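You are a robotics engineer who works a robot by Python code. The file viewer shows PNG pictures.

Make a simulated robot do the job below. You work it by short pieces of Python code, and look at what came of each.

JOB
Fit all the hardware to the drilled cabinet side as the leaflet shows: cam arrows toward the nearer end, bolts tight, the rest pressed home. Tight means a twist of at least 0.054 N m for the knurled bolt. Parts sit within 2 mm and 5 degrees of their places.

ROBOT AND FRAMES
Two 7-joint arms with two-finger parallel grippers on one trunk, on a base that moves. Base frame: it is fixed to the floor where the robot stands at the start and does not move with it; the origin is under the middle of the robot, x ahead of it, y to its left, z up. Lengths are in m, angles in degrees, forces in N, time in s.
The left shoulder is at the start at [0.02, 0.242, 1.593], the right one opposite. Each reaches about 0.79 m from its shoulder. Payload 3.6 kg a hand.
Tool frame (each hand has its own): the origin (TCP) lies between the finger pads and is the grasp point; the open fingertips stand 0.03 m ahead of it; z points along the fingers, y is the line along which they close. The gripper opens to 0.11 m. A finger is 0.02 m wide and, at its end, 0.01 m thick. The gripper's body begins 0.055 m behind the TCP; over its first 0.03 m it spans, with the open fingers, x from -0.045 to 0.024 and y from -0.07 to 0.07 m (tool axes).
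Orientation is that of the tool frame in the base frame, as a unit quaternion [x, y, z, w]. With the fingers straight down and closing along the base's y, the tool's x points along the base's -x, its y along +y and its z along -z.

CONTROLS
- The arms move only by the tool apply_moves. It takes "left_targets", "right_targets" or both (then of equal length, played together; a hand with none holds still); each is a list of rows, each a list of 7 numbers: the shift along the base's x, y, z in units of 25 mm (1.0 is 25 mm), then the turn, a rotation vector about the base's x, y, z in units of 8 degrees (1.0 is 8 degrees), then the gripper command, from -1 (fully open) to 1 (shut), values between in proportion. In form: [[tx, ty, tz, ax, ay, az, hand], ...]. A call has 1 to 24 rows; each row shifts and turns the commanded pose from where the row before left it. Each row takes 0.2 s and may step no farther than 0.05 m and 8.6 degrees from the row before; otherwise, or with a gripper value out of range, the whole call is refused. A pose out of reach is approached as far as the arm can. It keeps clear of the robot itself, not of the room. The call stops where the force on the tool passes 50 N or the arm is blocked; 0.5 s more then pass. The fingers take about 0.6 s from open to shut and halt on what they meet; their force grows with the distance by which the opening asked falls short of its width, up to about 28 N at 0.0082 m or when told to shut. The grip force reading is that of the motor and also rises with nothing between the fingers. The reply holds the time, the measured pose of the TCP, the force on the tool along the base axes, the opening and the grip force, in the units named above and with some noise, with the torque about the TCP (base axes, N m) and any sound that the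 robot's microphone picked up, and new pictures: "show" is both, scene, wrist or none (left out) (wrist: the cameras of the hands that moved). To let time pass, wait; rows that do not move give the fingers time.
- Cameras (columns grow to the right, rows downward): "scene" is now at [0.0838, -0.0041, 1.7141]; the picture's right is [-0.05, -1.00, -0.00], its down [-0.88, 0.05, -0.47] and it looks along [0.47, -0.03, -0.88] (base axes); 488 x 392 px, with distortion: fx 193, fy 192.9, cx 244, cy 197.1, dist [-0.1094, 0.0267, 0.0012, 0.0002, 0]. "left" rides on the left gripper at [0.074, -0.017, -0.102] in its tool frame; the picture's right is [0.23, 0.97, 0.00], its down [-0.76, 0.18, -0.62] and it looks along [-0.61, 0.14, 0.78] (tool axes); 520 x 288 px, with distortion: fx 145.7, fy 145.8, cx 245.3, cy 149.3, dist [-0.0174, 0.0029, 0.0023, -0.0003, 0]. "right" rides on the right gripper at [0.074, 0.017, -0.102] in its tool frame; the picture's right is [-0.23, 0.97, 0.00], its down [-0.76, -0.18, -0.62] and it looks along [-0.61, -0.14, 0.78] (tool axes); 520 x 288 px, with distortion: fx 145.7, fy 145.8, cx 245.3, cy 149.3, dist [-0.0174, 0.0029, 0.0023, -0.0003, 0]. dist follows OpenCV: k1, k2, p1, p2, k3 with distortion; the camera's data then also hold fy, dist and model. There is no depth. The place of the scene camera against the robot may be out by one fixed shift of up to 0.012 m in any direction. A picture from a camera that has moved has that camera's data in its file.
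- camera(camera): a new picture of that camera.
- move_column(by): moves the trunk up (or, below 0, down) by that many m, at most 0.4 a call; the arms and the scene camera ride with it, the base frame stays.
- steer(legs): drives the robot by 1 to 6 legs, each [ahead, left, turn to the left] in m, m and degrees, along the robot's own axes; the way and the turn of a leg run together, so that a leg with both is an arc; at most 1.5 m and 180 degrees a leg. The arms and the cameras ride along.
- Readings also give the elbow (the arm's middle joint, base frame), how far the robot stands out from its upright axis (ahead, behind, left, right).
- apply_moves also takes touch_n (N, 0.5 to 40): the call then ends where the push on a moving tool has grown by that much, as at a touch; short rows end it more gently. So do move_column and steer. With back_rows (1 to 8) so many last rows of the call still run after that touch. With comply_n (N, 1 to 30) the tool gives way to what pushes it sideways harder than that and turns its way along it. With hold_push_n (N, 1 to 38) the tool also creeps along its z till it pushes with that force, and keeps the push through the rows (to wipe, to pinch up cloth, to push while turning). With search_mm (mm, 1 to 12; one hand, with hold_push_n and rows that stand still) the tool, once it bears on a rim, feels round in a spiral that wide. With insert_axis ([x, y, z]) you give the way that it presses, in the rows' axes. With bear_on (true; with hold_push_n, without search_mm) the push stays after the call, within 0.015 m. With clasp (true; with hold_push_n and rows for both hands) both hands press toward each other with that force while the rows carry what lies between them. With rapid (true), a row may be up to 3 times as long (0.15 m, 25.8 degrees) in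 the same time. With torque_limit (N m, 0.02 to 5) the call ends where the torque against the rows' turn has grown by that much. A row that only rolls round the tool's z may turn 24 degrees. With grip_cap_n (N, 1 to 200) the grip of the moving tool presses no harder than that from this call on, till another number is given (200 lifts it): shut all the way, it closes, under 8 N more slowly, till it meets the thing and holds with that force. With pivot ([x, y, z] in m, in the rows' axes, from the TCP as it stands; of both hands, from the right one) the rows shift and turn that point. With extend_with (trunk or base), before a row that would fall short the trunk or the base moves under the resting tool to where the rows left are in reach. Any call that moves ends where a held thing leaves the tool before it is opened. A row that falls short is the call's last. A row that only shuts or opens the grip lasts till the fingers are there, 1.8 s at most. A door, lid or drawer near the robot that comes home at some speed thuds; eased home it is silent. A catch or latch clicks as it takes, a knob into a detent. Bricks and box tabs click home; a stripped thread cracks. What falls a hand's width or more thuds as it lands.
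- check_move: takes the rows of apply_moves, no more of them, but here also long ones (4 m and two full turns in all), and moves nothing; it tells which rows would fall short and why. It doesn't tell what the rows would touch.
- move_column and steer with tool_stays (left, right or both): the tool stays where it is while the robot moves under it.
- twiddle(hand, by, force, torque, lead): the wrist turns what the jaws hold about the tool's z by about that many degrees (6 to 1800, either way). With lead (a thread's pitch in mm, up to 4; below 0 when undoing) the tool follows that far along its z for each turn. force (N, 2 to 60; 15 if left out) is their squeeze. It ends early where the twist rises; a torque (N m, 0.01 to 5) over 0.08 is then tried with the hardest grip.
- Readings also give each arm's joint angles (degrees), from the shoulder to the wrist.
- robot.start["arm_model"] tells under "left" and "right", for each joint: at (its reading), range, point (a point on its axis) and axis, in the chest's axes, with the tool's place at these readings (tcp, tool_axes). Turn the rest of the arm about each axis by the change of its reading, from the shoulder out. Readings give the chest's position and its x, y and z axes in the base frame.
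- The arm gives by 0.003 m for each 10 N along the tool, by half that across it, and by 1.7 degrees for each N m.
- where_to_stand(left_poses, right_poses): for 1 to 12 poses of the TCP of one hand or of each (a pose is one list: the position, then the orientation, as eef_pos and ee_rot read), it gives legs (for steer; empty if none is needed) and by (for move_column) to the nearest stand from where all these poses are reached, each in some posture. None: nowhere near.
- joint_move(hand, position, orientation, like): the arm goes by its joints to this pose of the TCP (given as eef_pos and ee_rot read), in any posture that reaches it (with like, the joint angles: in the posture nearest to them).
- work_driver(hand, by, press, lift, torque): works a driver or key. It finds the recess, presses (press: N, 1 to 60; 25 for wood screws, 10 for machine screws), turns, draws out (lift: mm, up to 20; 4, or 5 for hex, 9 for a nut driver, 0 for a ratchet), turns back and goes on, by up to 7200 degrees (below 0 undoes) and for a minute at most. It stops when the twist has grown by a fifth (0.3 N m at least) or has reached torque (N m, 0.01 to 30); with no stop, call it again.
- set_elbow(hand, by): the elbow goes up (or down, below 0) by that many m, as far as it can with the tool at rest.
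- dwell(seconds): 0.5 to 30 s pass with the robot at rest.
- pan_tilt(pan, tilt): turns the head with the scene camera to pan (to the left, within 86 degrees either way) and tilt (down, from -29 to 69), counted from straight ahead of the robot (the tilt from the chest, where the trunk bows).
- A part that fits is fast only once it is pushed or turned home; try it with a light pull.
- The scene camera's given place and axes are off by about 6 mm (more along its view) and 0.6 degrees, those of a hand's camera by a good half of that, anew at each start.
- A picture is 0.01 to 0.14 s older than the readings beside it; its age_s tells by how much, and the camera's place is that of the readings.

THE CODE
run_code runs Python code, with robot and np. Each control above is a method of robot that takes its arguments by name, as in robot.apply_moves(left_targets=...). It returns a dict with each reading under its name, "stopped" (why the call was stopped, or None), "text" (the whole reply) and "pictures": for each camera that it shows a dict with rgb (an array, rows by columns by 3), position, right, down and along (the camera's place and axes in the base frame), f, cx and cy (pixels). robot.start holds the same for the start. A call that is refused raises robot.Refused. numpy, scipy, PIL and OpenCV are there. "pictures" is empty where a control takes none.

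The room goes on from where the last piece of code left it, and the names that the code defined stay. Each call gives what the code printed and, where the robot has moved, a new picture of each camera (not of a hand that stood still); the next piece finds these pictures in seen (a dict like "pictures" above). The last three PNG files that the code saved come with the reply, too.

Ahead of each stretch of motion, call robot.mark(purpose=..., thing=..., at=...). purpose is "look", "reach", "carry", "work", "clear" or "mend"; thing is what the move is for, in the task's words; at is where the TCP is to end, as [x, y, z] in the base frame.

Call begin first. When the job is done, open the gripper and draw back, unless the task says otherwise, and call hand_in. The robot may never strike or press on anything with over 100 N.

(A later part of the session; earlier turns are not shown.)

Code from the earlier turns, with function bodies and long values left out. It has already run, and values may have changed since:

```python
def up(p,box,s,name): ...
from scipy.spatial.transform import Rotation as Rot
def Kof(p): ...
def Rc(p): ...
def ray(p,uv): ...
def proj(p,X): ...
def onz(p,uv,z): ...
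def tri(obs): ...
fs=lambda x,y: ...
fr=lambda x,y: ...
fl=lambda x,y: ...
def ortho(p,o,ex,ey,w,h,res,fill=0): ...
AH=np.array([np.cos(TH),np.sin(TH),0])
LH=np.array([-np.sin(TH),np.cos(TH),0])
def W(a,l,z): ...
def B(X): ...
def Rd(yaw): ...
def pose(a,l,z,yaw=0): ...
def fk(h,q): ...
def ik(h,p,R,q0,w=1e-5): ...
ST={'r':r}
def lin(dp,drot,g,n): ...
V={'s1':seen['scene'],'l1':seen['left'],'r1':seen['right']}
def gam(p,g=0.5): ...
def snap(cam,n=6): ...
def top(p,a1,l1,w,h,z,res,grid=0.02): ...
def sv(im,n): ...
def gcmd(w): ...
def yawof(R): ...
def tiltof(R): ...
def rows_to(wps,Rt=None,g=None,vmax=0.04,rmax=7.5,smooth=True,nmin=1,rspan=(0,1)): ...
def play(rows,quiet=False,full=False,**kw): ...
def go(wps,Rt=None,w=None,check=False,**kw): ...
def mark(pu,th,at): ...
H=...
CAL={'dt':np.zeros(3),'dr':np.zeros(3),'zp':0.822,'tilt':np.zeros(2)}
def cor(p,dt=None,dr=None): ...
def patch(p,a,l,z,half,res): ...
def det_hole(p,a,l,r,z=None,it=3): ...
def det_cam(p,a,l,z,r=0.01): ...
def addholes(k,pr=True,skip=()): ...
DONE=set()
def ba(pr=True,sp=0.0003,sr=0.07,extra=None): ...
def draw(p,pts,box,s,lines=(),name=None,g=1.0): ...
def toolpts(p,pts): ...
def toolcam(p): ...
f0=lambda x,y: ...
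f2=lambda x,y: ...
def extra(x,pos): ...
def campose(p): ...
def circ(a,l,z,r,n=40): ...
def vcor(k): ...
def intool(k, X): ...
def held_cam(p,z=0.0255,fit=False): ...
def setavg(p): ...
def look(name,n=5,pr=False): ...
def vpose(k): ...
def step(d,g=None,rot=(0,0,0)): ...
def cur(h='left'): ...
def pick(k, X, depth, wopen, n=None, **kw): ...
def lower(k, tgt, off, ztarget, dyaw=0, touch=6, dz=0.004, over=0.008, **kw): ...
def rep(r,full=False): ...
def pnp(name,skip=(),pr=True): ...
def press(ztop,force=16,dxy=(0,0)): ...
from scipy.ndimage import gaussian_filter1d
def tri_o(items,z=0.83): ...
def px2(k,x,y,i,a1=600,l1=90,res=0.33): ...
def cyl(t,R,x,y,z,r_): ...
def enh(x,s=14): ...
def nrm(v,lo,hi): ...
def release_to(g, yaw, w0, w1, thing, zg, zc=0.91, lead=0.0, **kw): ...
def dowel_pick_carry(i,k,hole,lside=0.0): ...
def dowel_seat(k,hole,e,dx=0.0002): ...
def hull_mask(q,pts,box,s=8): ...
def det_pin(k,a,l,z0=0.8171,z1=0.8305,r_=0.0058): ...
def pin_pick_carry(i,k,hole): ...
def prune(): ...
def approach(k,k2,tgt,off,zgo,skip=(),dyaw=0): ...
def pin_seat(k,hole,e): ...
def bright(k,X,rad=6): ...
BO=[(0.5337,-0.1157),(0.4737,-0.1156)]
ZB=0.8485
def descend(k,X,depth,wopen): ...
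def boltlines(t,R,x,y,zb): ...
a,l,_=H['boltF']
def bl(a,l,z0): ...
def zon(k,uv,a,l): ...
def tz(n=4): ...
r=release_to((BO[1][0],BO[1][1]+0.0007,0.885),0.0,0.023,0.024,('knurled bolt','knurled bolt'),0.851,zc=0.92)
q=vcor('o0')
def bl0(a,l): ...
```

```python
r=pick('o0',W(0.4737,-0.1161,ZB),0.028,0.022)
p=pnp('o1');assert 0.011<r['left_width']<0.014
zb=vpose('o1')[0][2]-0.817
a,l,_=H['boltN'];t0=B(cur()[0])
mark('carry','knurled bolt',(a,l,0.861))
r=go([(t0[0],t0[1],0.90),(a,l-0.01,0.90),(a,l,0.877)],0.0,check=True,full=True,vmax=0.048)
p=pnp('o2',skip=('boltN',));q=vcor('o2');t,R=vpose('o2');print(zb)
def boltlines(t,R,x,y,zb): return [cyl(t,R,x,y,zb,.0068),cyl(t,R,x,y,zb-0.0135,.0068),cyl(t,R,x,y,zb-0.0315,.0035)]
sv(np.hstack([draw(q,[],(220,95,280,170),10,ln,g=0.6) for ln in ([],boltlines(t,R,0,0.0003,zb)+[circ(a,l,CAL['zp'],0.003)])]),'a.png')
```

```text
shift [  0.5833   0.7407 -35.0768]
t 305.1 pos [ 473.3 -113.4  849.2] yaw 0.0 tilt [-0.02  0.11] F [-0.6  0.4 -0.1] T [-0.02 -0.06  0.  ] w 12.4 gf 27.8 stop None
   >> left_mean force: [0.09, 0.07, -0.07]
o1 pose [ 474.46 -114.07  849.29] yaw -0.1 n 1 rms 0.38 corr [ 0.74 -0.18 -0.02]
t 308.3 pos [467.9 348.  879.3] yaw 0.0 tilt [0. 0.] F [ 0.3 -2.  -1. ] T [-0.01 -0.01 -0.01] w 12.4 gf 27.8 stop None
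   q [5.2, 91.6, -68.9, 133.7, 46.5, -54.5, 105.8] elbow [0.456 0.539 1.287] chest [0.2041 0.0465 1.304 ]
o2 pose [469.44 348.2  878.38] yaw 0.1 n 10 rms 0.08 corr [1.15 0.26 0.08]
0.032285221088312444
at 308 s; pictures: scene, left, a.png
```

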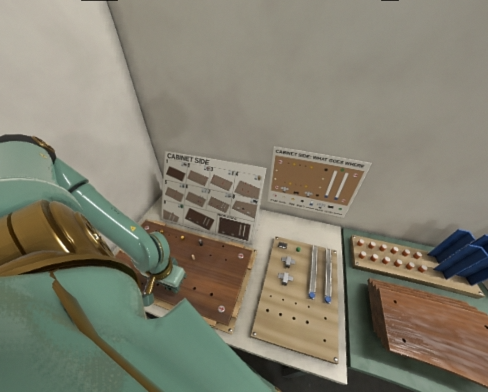

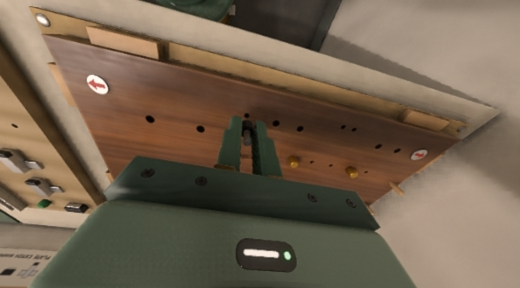

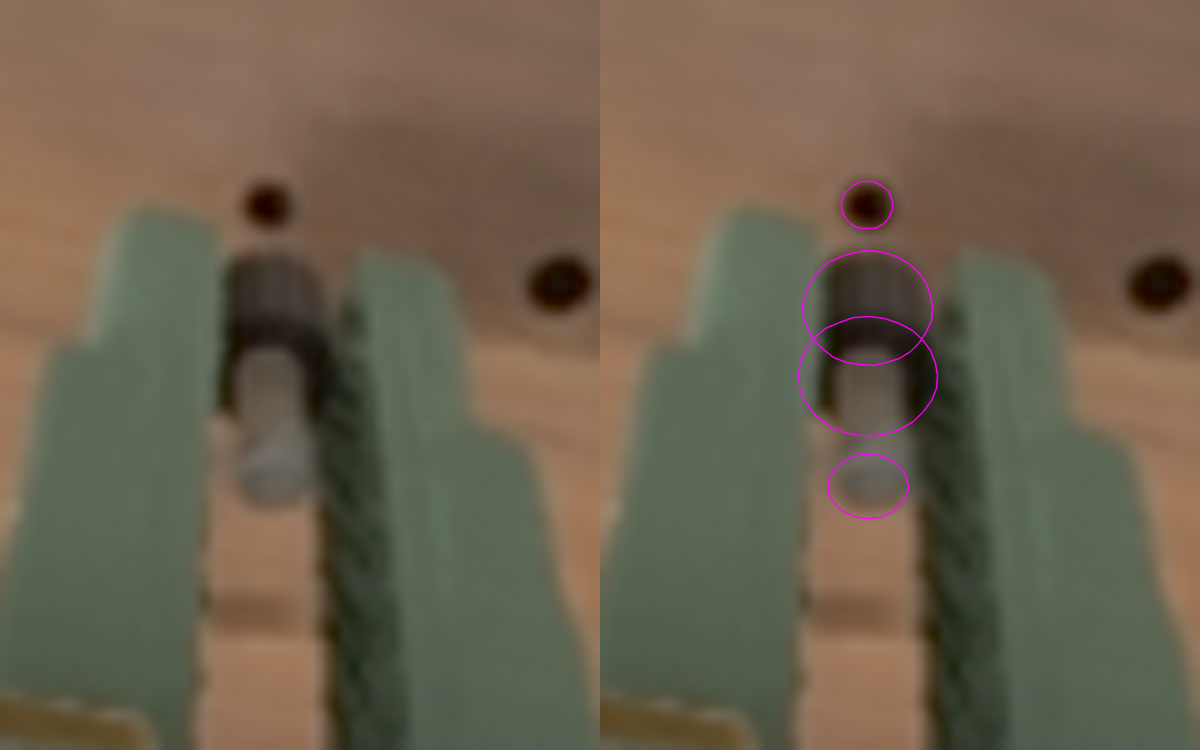

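```python
off=np.array([0.0,0.0003,zb+0.008]);zt=CAL['zp']+zb
approach('o2','o2b',H['boltN'],off,zt+0.0135,skip=('boltN',))
t,R=vpose('o2b');err=np.array(H['boltN'][:2])-B(t+R.apply(off))[:2];print('err',err*1e3)
r=play([step((err[0],err[1],-0.001))]+[step((0,0,-0.002))]*8,touch_n=4)
p=pnp('o3',skip=('boltN',));t,R=vpose('o3');print('above seat %.1f'%((t[2]-zt)*1e3),'lateral',(B(t+R.apply(off))[:2]-H['boltN'][:2])*1e3)
sv(np.hstack([draw(vcor(k),[],(220,95,280,170),10,[],g=0.55) for k in ('o2b','o3')]),'a.png')
```

```text
approach err [-0.684  -0.1864]
t 309.0 pos [466.9 346.4 868.7] yaw 0.0 tilt [-0.02  0.11] F [-0.6 -0.9  0.2] T [ 0.01 -0.02  0.01] w 12.4 gf 28.1 stop None
o2b pose [468.38 347.24 868.54] yaw 0.1 n 10 rms 0.08 corr [0.86 0.45 0.21]
err [0.3627 0.7445]
t 310.9 pos [468.8 349.3 861. ] yaw 0.0 tilt [-0.02  0.11] F [-0.6 -0.3 -2.3] T [0.01 0.06 0.  ] w 12.4 gf 28.0 stop touch in row 7 (
o3 pose [469.2  348.28 859.43] yaw 0.1 n 11 rms 0.12 corr [ 0.53 -1.04 -0.41]
above seat 4.5 lateral [0.4344 0.2901]
at 311 s; pictures: scene, left, a.png
```

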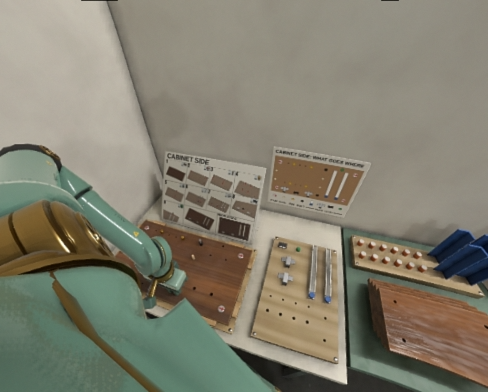

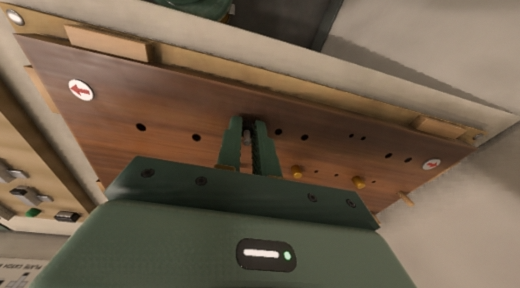

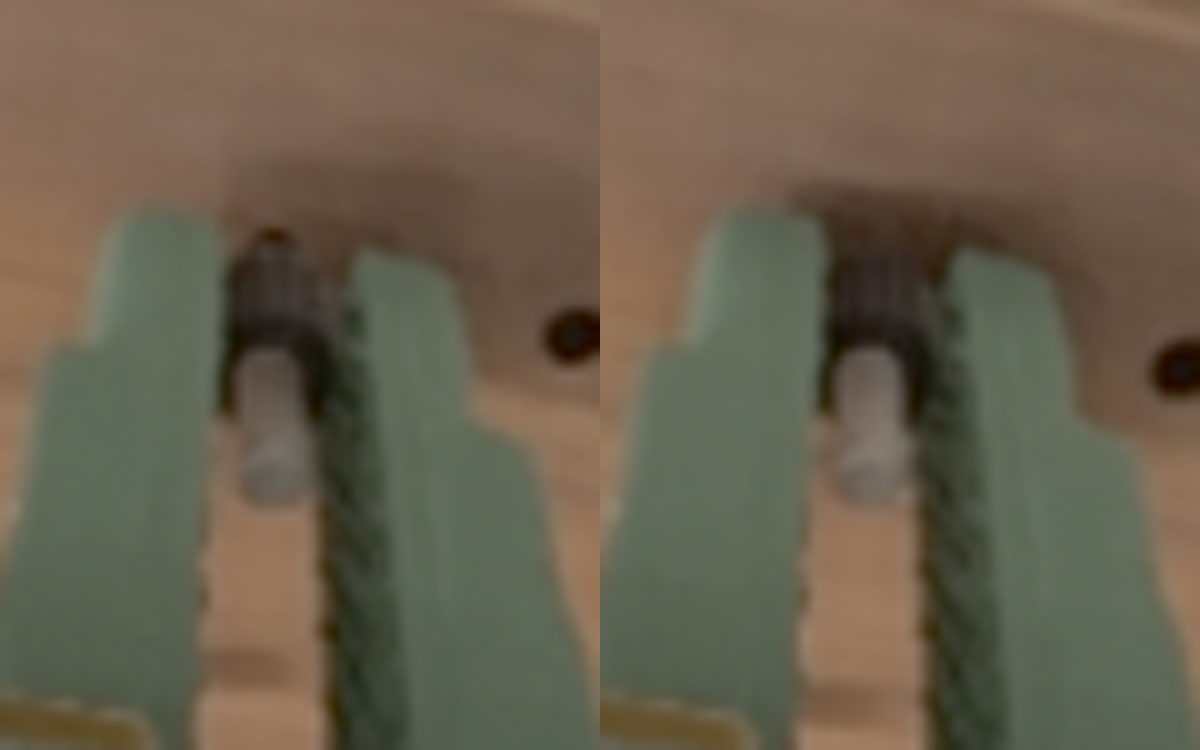

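```python
DONE.add('boltN')
mark('work','knurled bolt',(H['boltN'][0],H['boltN'][1],0.8555))
r=robot.twiddle(hand='left',by=1800,force=25,torque=0.1,lead=1.0);ST['r']=r;rep(r,True)
ST['g']=gcmd(r['left_width'])
p=pnp('o4');q=vcor('o4');a,l,_=H['boltN']
print(zon('o4',bright('o4',W(a,l,0.854),4),a,l))
sv(np.hstack([draw(q,[],(220,95,280,170),9,ln,g=0.55) for ln in ([],bl(a,l,CAL['zp']))]),'a.png')
```

```text
t 377.0 pos [467.1 348.1 857.3] yaw 110.0 tilt [-0.33  0.39] F [0.1 0.5 0.3] T [ 0.    0.   -0.01] w 21.6 gf 0.0 stop None
   >> left_mean force: [0.06, 0.21, -0.1] | fingers rolled: 1330.0 | strokes: 8
   q [-5.6, 87.8, -58.8, 129.8, 45.9, -54.7, -145.5] elbow [0.452 0.541 1.266] chest [0.204  0.0463 1.3041]
o4 pose [469.24 348.56 856.68] yaw 110.1 n 3 rms 0.06 corr [ 1.68  0.74 -0.68]
(np.float64(28.4), np.float64(0.83))
at 377 s; pictures: scene, left, a.png
```

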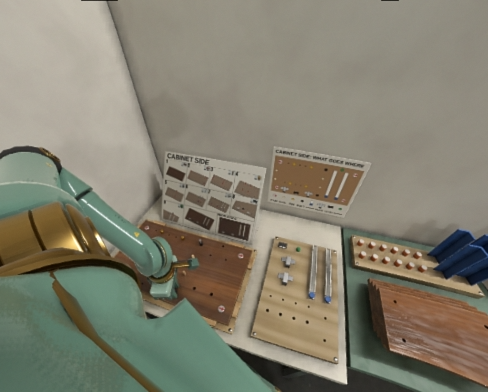

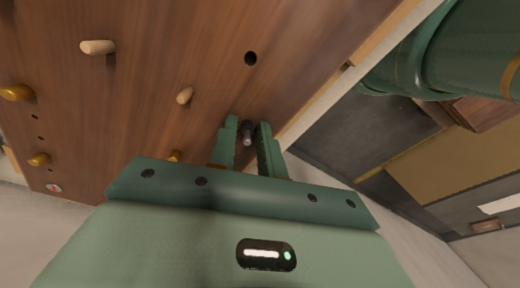

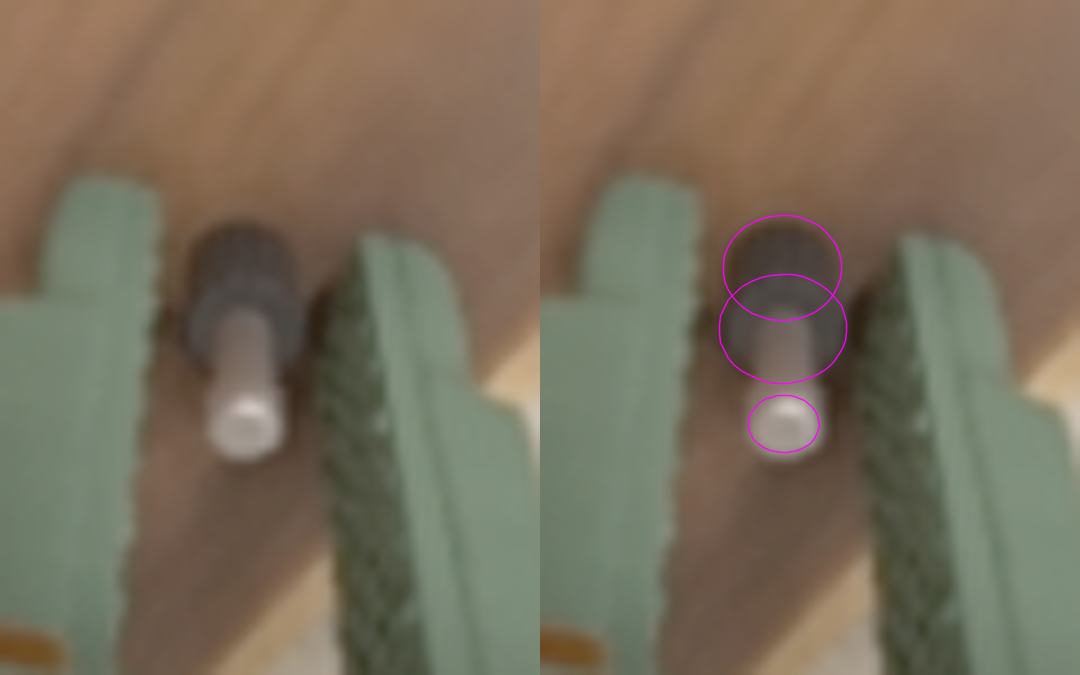

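```python
r=robot.twiddle(hand='left',by=540,force=25,torque=0.1,lead=1.0);ST['r']=r;rep(r,True)
ST['g']=gcmd(r['left_width'])
p=pnp('o5');q=vcor('o5')
sv(np.hstack([draw(q,[],(220,95,280,170),9,ln,g=0.55) for ln in ([],bl(a,l,CAL['zp']))]),'a.png')
```

```text
t 397.3 pos [468.4 350.  856.9] yaw -139.7 tilt [-0.32  0.07] F [-0.4  1.1 -0.6] T [ 0.02 -0.01  0.02] w 21.6 gf 0.0 stop the twist at the wrist rose to the torque asked for
   >> left_mean force: [0.08, -0.06, -0.02] | fingers rolled: 111.0 | strokes: 3 | stopped: the twist at the wrist rose to the torque asked for
   q [-8.7, 87.7, -55.8, 129.4, 45.7, -53.9, -35.5] elbow [0.452 0.541 1.266] chest [0.204  0.0463 1.3041]
o5 pose [469.44 348.91 855.97] yaw -139.6 n 6 rms 0.13 corr [ 0.42 -0.19 -0.15]
at 397 s; pictures: scene, left, a.png
```

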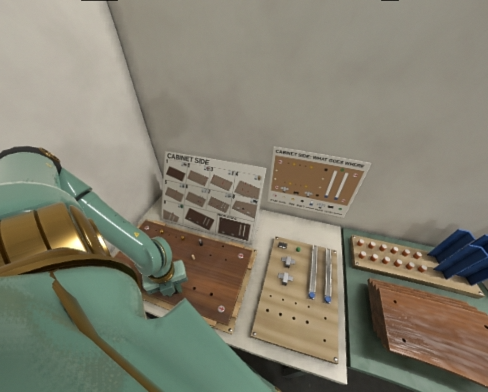

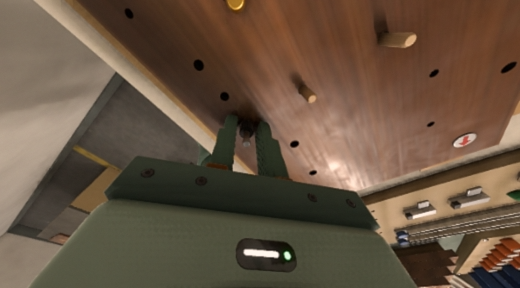

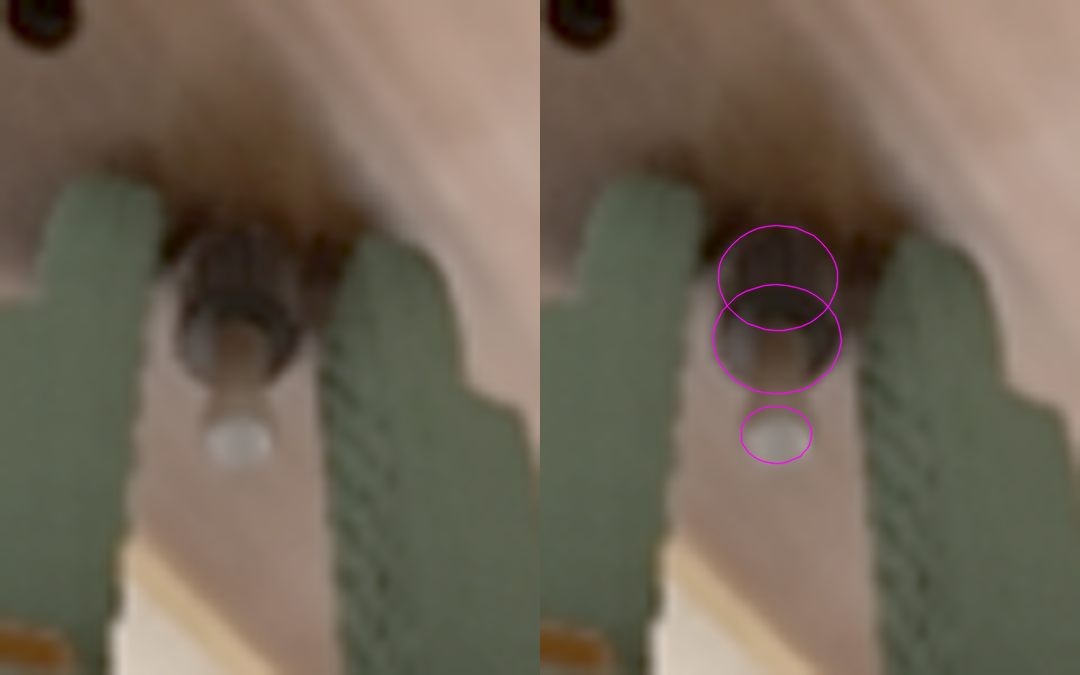

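```python
ims=[top(vcor(k),0.80,-0.04,0.11,0.24,0.830,0.00025,grid=0.01) for k in ('c0','d0','d1')]
sv(np.hstack(ims),'a.png')
ims=[top(vcor(k),0.80,-0.04,0.11,0.24,0.830,0.00025,grid=0.01) for k in ('o5','n4','l2')]
sv(np.hstack(ims),'b.png')
sv(np.vstack([draw(vcor('o5'),[],(385,175,520,255),9,g=0.7),draw(vcor('n4'),[],(385,160,520,230),9,g=0.7)]),'c.png')
```

```text
at 397 s; pictures: a.png, b.png, c.png
```

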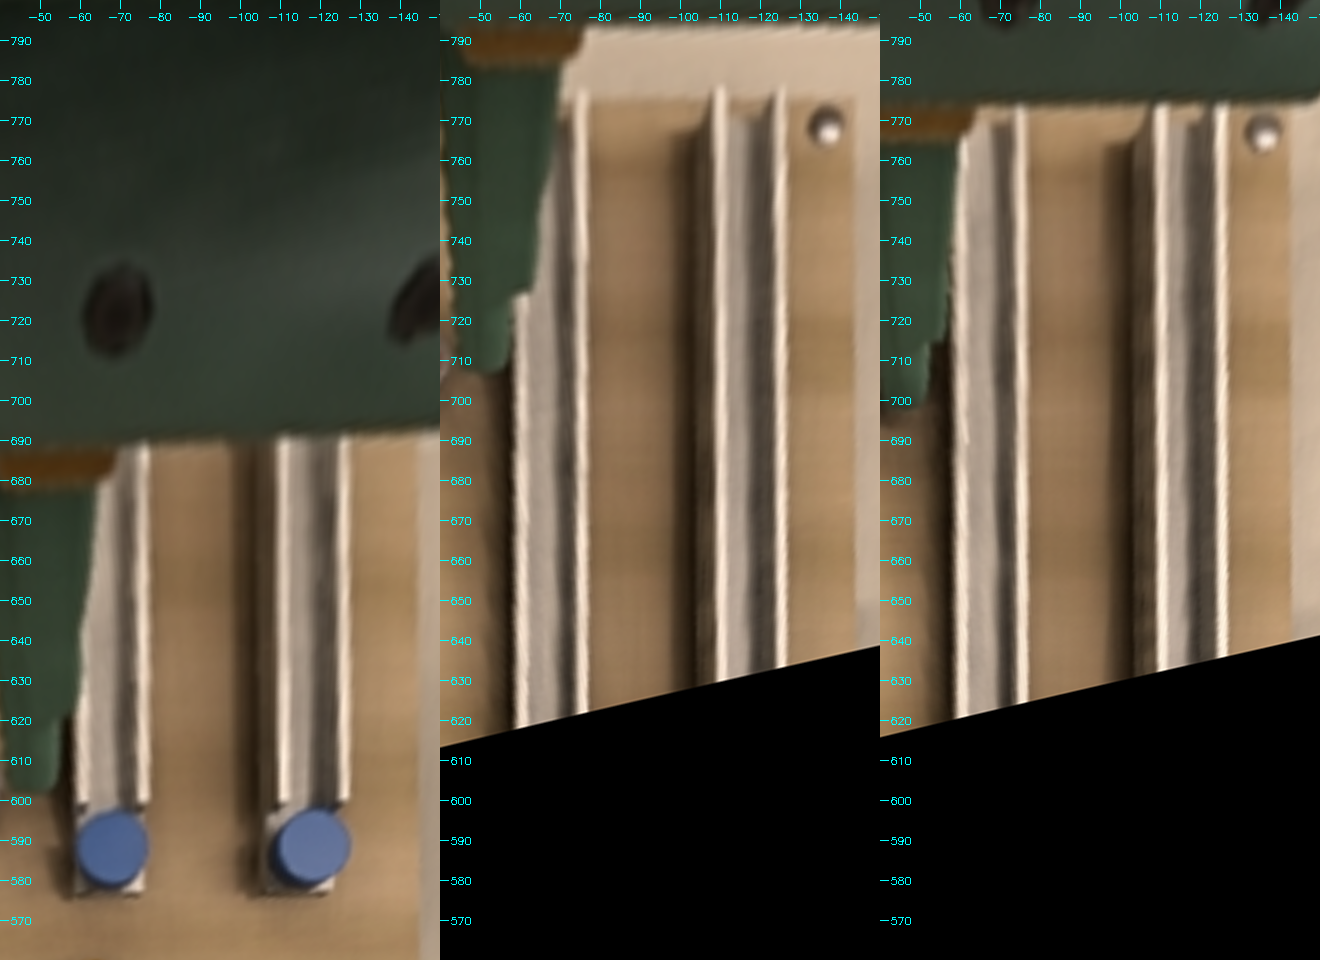

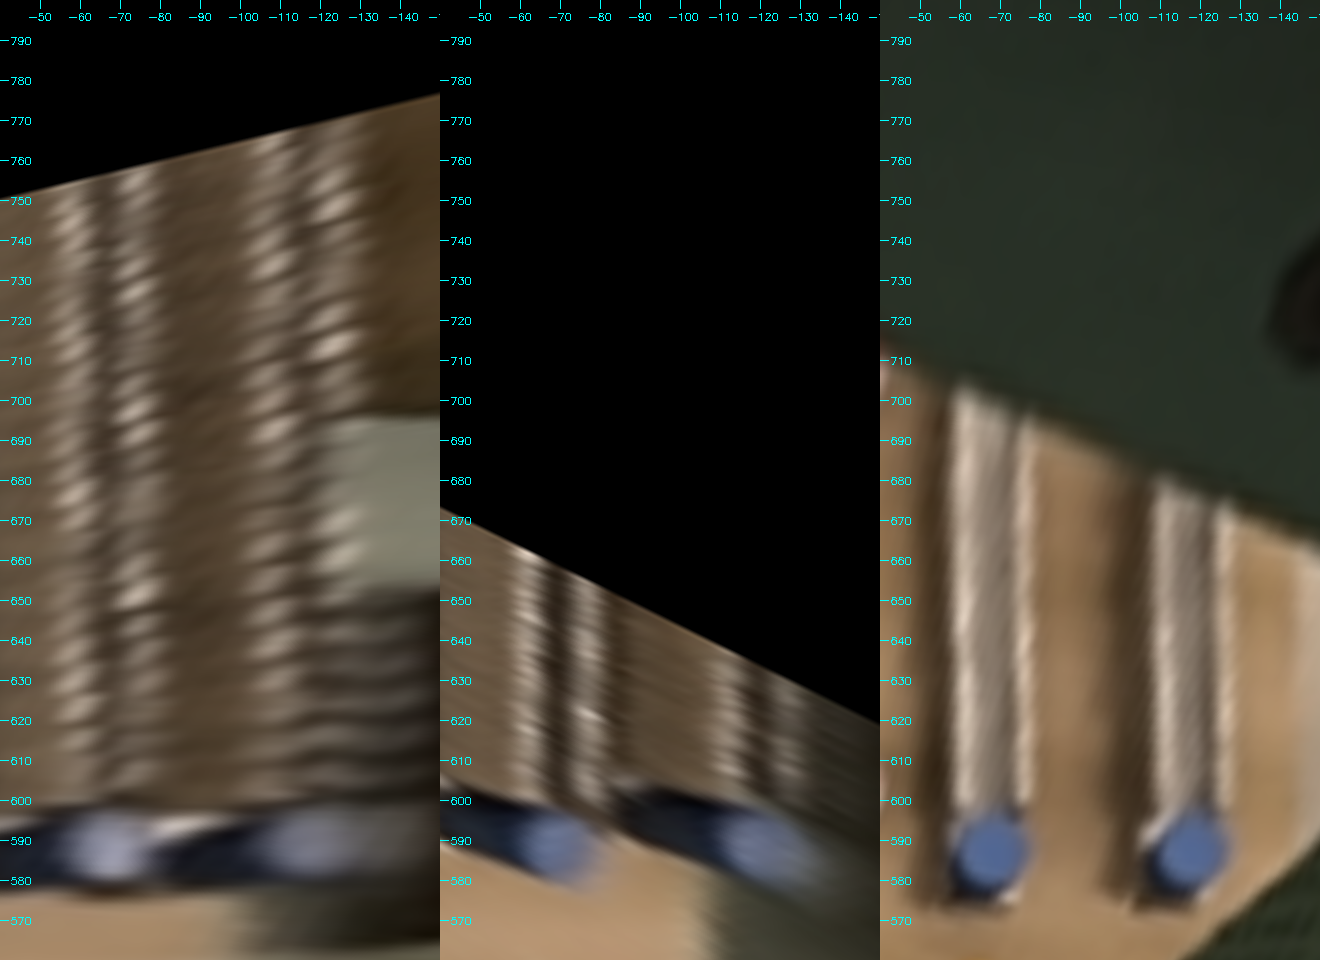

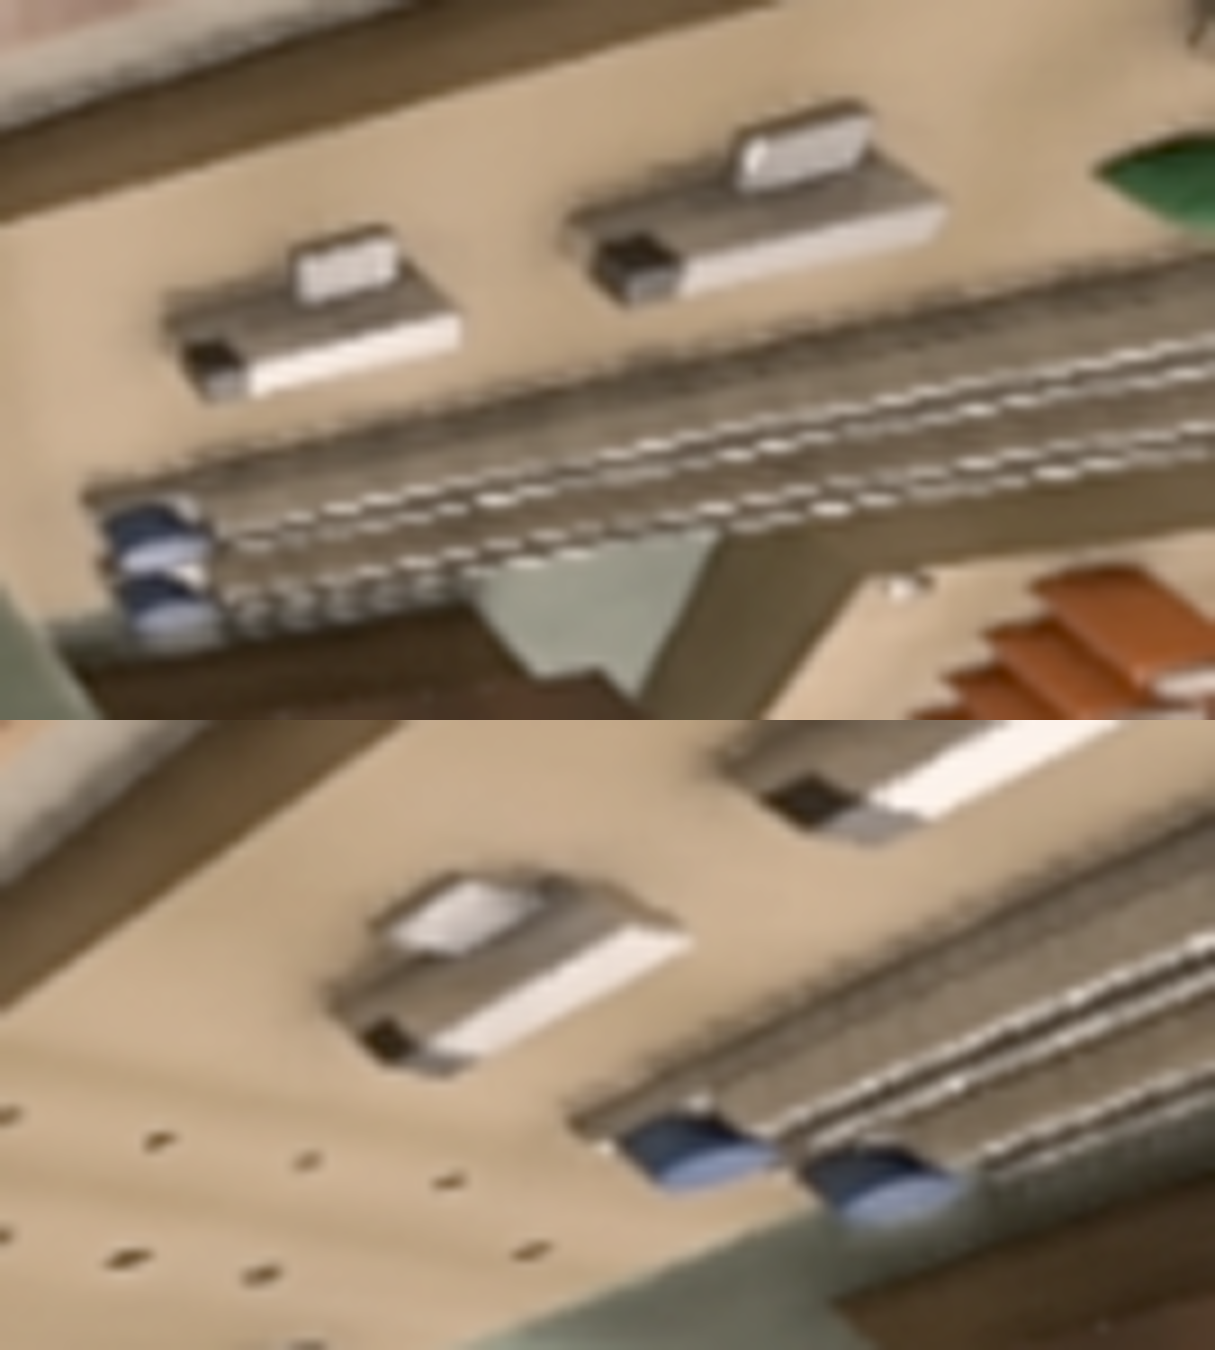

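```python
RL=[(0.6786,-0.0677),(0.6786,-0.1176)];ZR=0.831
t0=B(cur()[0]);g=(RL[0][0],RL[0][1],0.875)
mark('reach','runner',(g[0],g[1],0.850))
r=go([(t0[0],t0[1],0.92),(g[0],g[1]+0.01,0.915),g],0.2,w=0.027,check=True,full=True,vmax=0.048,rspan=(0.12,0.92))
p=pnp('p0');q=vcor('p0')
sv(top(q,0.80,0.03,0.18,0.24,ZR,0.00025,grid=0.01),'a.png')
```

```text
t 402.6 pos [678.3 -69.1 874.5] yaw 0.1 tilt [-0.05  0.22] F [ 1.1  0.3 -0.6] T [-0.05  0.03  0.02] w 26.6 gf 0.0 stop None
   q [48.0, 7.9, -53.5, 63.6, 73.2, -108.8, 99.9] elbow [0.541 0.181 1.093] chest [0.204  0.0459 1.3044]
p0 pose [678.77 -68.87 874.75] yaw 0.1 n 2 rms 0.17 corr [0.51 0.03 0.09]
at 403 s; pictures: scene, left, a.png
```

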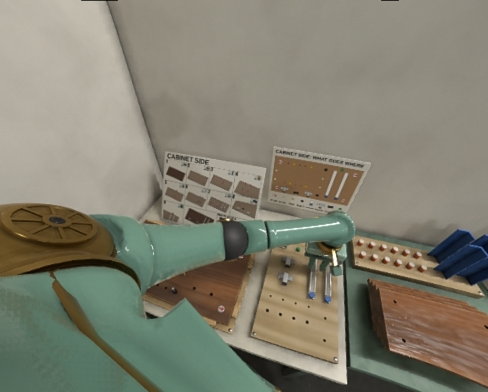

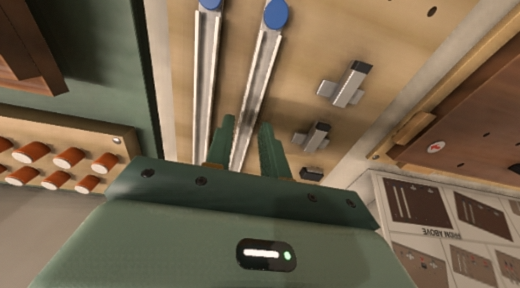

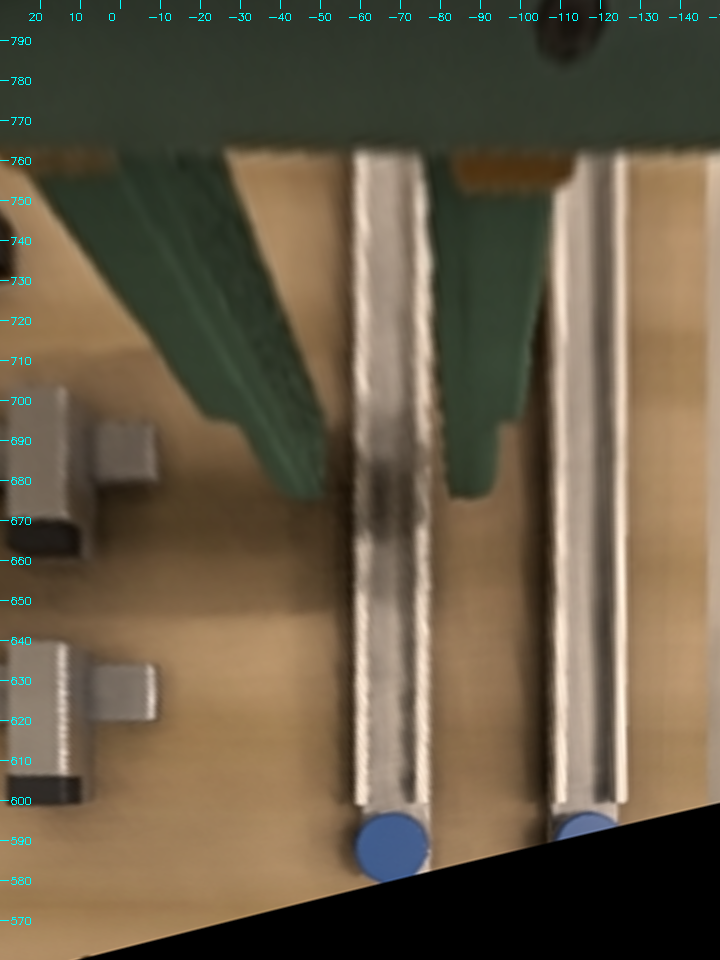

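```python
r=pick('p0',W(0.6783,-0.0680,ZR),0.011,0.026)
p=pnp('p1');assert 0.015<r['left_width']<0.019
t0=B(cur()[0]);a,l=(H['rN2'][0]+H['rF2'][0])/2,(H['rN2'][1]+H['rF2'][1])/2
mark('carry','runner',(a,l,0.856))
r=go([(t0[0],t0[1],0.895),(0.655,0.0,0.905)],0.2,full=True,vmax=0.04)
p=pnp('p2')
sv(np.hstack([top(vcor('p1'),0.80,-0.03,0.08,0.24,ZR,0.00025,grid=0.01),top(vcor('p2'),0.80,0.05,0.2,0.24,0.817,0.00025,grid=0.01)]),'a.png')
```

```text
shift [ -0.4519   0.7704 -24.7468]
t 404.0 pos [679.1 -67.5 850.8] yaw 0.1 tilt [-0.18  0.31] F [-0.5  0.4  0.2] T [-0.03 -0.03 -0.02] w 17.4 gf 28.4 stop None
   >> left_mean force: [-0.15, 0.21, -0.1]
p1 pose [678.77 -67.48 849.93] yaw 0.1 n 1 rms 0.02 corr [ 0.02 -0.03 -0.06]
t 405.3 pos [653.9   0.7 905.3] yaw 0.3 tilt [0.09 0.14] F [ 1.3 -0.7 -0.5] T [-0.02  0.01  0.  ] w 17.4 gf 28.0 stop None
   q [40.9, 21.6, -50.9, 89.0, 83.2, -121.8, 112.4] elbow [0.538 0.263 1.076] chest [0.2041 0.0461 1.3044]
p2 pose [654.48   0.71 905.66] yaw 0.2 n 3 rms 0.06 corr [0.69 0.33 0.66]
at 405 s; pictures: scene, left, a.png
```

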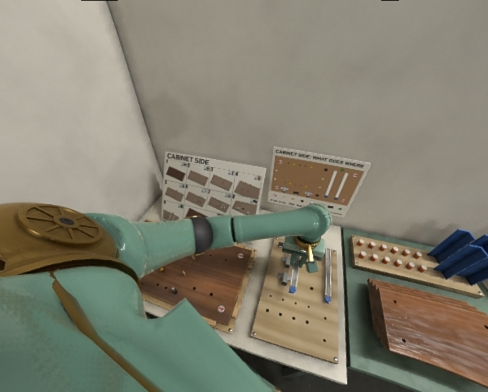

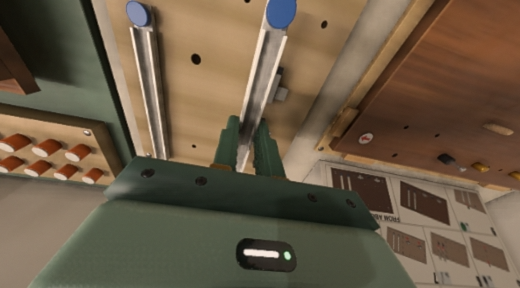

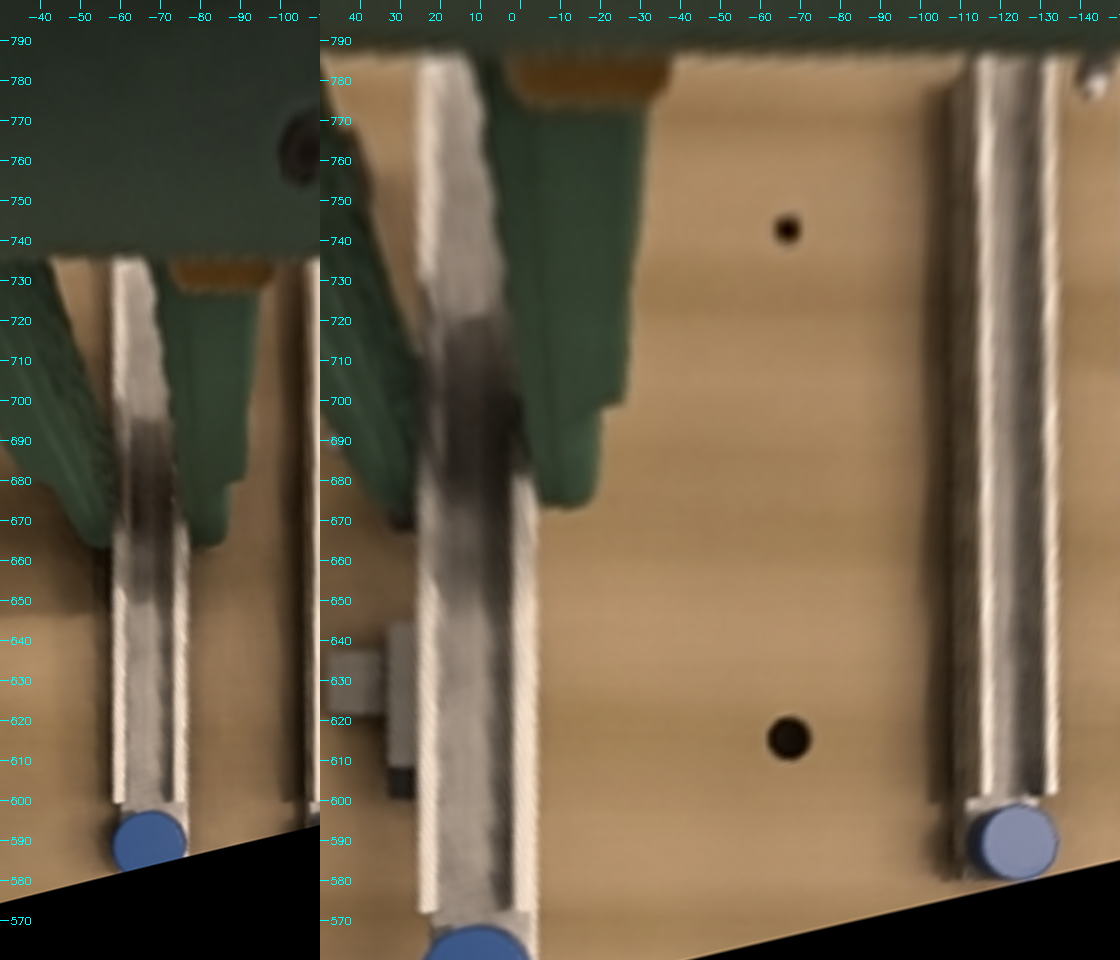

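```python
def tooltop(k,z):
    p=V[k];tcm=toolcam(p);M=Rd(0).as_matrix();q=dict(tcm);q['position']=M@tcm['position'];q['right'],q['down'],q['along']=(M@Rc(tcm)).T;return q
def rail_meas(k,z=0.019):
    q=tooltop(k,z);res=0.0001
    im=ortho(q,W(0.0,0.02,-z),-LH,-AH,0.04,0.10,res).astype(float).mean(2)   # rows: fwd 0..-100 mm ; cols: left 20..-20
    out=[]
    for f0_,f1_ in ((25,40),(60,75)):
        pr=im[f0_*10:f1_*10].mean(0);g=gaussian_filter1d(pr,3,order=1)
        i=80+g[80:140].argmax();j=260+g[260:320].argmin();out.append((20-(i+j)/20,(j-i)/10))
    i=int((20-out[1][0]-7.6)*10);j=int((20-out[1][0]+7.6)*10);ends=[]
    for c in (i,):
        pr=im[:,c-5:c+6].mean(1);g=gaussian_filter1d(pr,3,order=1);ends.append(-(760+g[760:825].argmin())/10)
    print(k,'centre/width at -32,-67',np.round(out,2).tolist(),'wall end',ends);return out,ends
for k in ('p1','p2'): rail_meas(k)
r=go([(a+0.005,l-0.015,0.905),(a,l,0.877)],0.2,check=True,full=True,vmax=0.045)
p=pnp('p3',skip=('rN2','rF2'));m=rail_meas('p3')
sv(np.hstack([top(tooltop(k,0.019),0.06,0.03,0.06,0.16,-0.019,0.0002,grid=0.01) for k in ('p1','p2','p3')]),'a.png')
```

```text
p1 centre/width at -32,-67 [[-0.05, 18.3], [0.1, 18.2]] wall end [np.float64(-79.3)]
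p2 centre/width at -32,-67 [[-0.3, 18.6], [-0.25, 18.7]] wall end [np.float64(-79.2)]
t 407.7 pos [565.2 297.5 878.3] yaw 0.4 tilt [ 0.27 -0.18] F [-0.4 -0.2 -0.6] T [-0.03 -0.01  0.01] w 17.4 gf 28.0 stop None
   q [-5.6, 75.0, -33.2, 122.6, 72.9, -77.2, 91.0] elbow [0.449 0.529 1.204] chest [0.204  0.0462 1.3043]
p3 pose [564.38 297.33 877.54] yaw 0.5 n 9 rms 0.07 corr [ 0.01 -0.69  0.  ]
p3 centre/width at -32,-67 [[-0.25, 18.7], [-0.2, 18.8]] wall end [np.float64(-79.2)]
at 408 s; pictures: scene, left, a.png
```

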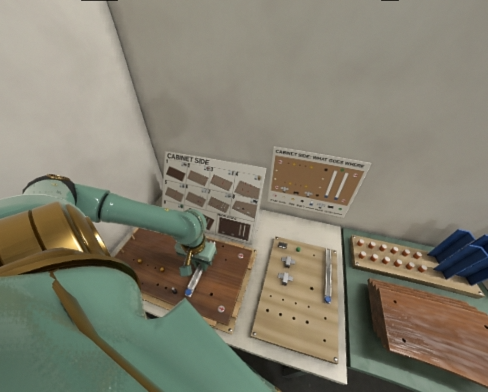

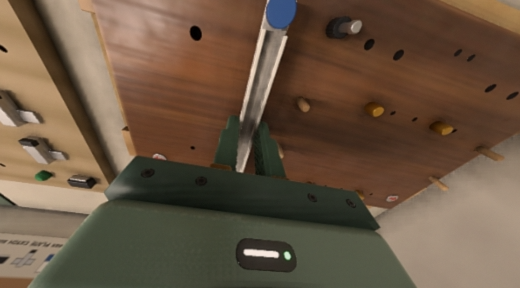

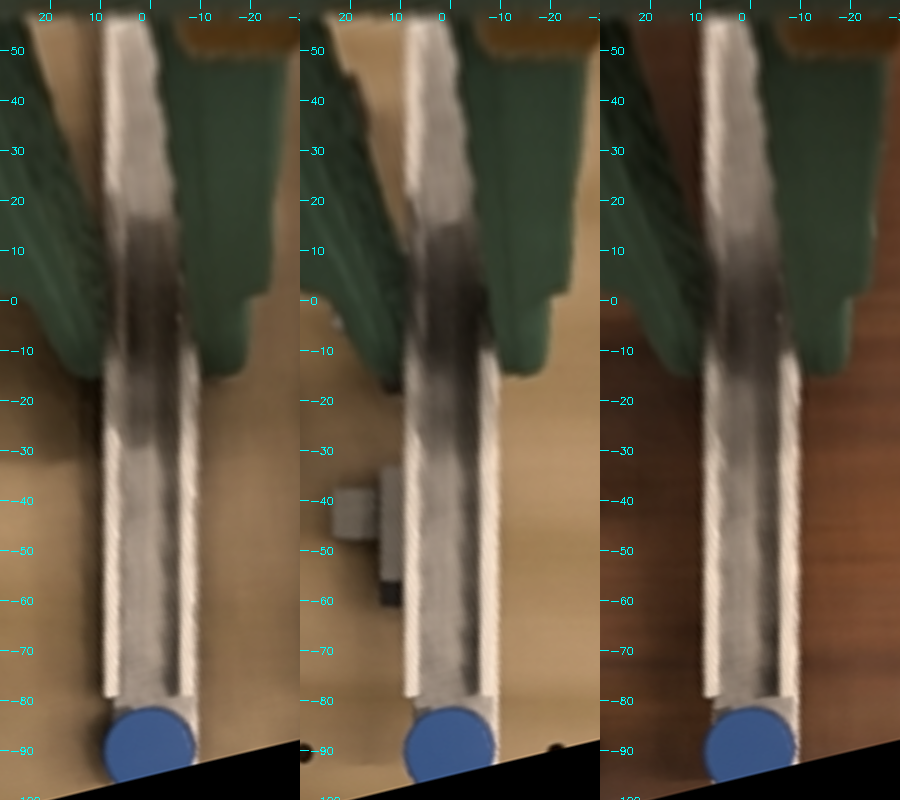

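```python
def two_peg(k,hs,off,zt,yawt,gap=0.014,touch=6,dz=0.0025):
    tgt=np.mean([H[h][:2] for h in hs],0)
    approach(k,k+'b',tgt,off,zt+gap,skip=hs,dyaw=yawt-yawof(vpose(k)[1]))
    t,R=vpose(k+'b');dy=yawt-yawof(R);dy=dy if abs(dy)>0.15 else 0
    err=tgt-B(t+R.apply(off))[:2];print('err',err*1e3,'dyaw %.2f'%dy,tiltof(R))
    r=play([step((err[0],err[1],-0.001),rot=(0,0,dy))]+[step((0,0,-dz))]*int((gap+0.006)/dz),touch_n=touch)
    p=pnp(k+'c',skip=hs);t,R=vpose(k+'c');print('above seat %.1f'%((t[2]-zt)*1e3),'lateral',(B(t+R.apply(off))[:2]-tgt)*1e3,'yaw %.2f'%yawof(R))
    return t[2]-zt
zt=CAL['zp']+(vpose('p1')[0][2]-0.817)
h=two_peg('p3',('rN2','rF2'),np.array([-0.0004,0.0002,0.04]),zt,0.18)
rail_meas('p3c')
sv(np.hstack([top(tooltop(k,0.019),0.06,0.03,0.06,0.16,-0.019,0.0002,grid=0.01) for k in ('p3b','p3c')]),'a.png')
```

```text
approach err [-1.0017 -0.7875]
t 408.3 pos [564.  296.5 871.3] yaw -0.1 tilt [ 0.02 -0.11] F [ 0.8 -0.8  0. ] T [-0.01 -0.01  0.  ] w 17.4 gf 27.4 stop None
p3b pose [564.31 296.47 870.11] yaw 0.0 n 8 rms 0.08 corr [ 0.35 -0.08 -0.22]
err [-0.8959  0.0594] dyaw 0.00 [ 0.1652 -0.1402]
t 410.5 pos [563.1 297.3 855.4] yaw 0.0 tilt [0.11 0.02] F [-0.8  0.5 -0.4] T [0.17 0.06 0.04] w 17.4 gf 28.2 stop touch in row 8 (
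   >> heard: snap
p3c pose [563.34 296.48 855.43] yaw 0.1 n 6 rms 0.08 corr [ 0.35 -0.75  0.75]
above seat -0.1 lateral [-0.1146  0.1148] yaw 0.10
p3c centre/width at -32,-67 [[-0.1, 18.6], [-0.15, 18.7]] wall end [np.float64(-79.3)]
at 410 s; pictures: scene, left, a.png
```

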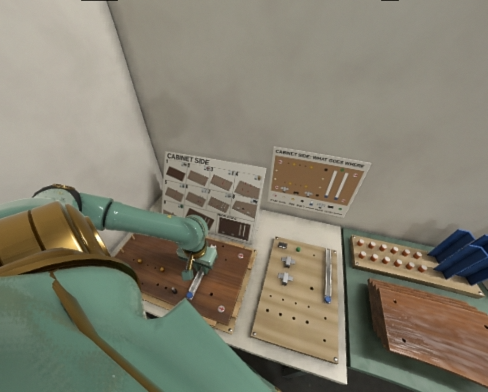

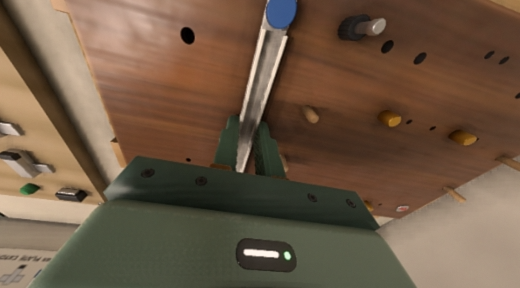

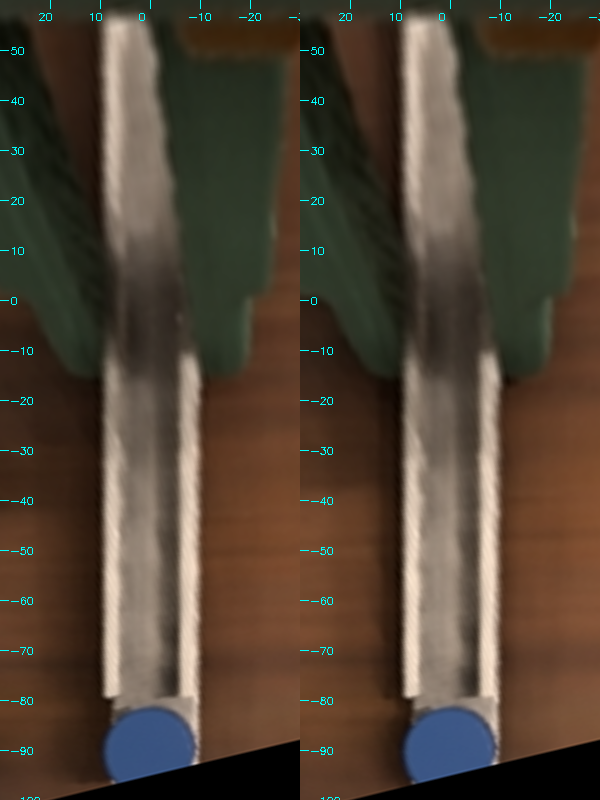

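```python
DONE|={'rN2','rF2'}
def press_pull(k,thing,F=12,pull=3.5):
    t0=B(cur()[0]);mark('work',thing,t0)
    r=play([step((0,0,0))]*6,hold_push_n=F);pnp(k+'p')
    up_=(r['left_force'][2]+pull)*0.00036+0.0006
    r=play([step((0,0,up_/2))]*2+[step((0,0,0))]*3);pnp(k+'q')
    return r
r=press_pull('p3','runner')
```

```text
t 411.9 pos [563.  297.2 855.4] yaw 0.0 tilt [0.22 0.05] F [-0.   3.6 12.9] T [0.21 0.17 0.04] w 17.4 gf 28.1 stop None
   >> left_mean force: [1.81, 3.17, 10.74]
p3p pose [563.28 296.47 855.43] yaw 0.1 n 6 rms 0.10 corr [ 0.3  -0.67  0.74]
t 412.9 pos [563.1 297.4 855.4] yaw 0.0 tilt [0.11 0.02] F [ 2.5  1.3 -6.8] T [0.23 0.01 0.04] w 17.4 gf 28.5 stop None
   >> left_mean force: [2.45, 0.88, -6.8]
p3q pose [563.32 296.5  855.35] yaw 0.1 n 6 rms 0.09 corr [ 0.31 -0.75  0.69]
at 413 s; pictures: scene
```

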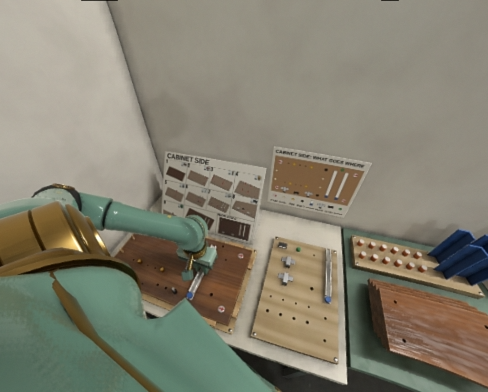

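```python
def release_to(g,yaw,w0,w1,thing,zg,zc=0.91):
    t0=B(cur()[0]);mark('clear',thing[0],(t0[0],t0[1],zc))
    play([step((0,0,0),gcmd(w0))],quiet=True)
    t0=B(cur()[0])
    mark('reach',thing[1],(g[0],g[1],zg))
    rows=rows_to([(t0[0],t0[1],zc),(g[0],g[1],zc),g],yaw,gcmd(w1),vmax=0.048,rspan=(0.25,0.9))
    zz=t0[2]
    for q_ in rows:
        if zz>zc-0.015: break
        q_[6]=gcmd(w0);zz+=q_[2]*0.025
    c=robot.check_move(left_targets=[[float(x) for x in q] for q in rows[:24]])['text'];assert c.startswith('every'),c
    return play(rows,full=True)
r=release_to((0.6783,-0.1178,0.875),0.2,0.027,0.027,('runner','runner'),0.85,zc=0.905)
p=pnp('q0');q=vcor('q0')
sv(top(q,0.80,-0.04,0.12,0.24,ZR,0.00025,grid=0.01),'a.png')
t,R=vpose('q0');m=rail_meas('q0',t[2]-ZR) 
```

```text
t 418.3 pos [ 677.4 -120.   879. ] yaw 0.0 tilt [ 0.07 -0.34] F [ 0.6  0.6 -0.5] T [ 0.01 -0.01 -0.02] w 27.0 gf 0.1 stop None
   q [53.0, -1.7, -54.3, 49.1, 69.6, -102.7, 95.5] elbow [0.531 0.131 1.113] chest [0.2038 0.0468 1.3055]
q0 pose [ 676.93 -120.84  878.24] yaw -0.0 n 1 rms 0.26 corr [ 0.58 -0.25 -0.35]
q0 centre/width at -32,-67 [[2.85, 18.3], [2.75, 18.3]] wall end [np.float64(-78.0)]
at 418 s; pictures: scene, left, a.png
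```

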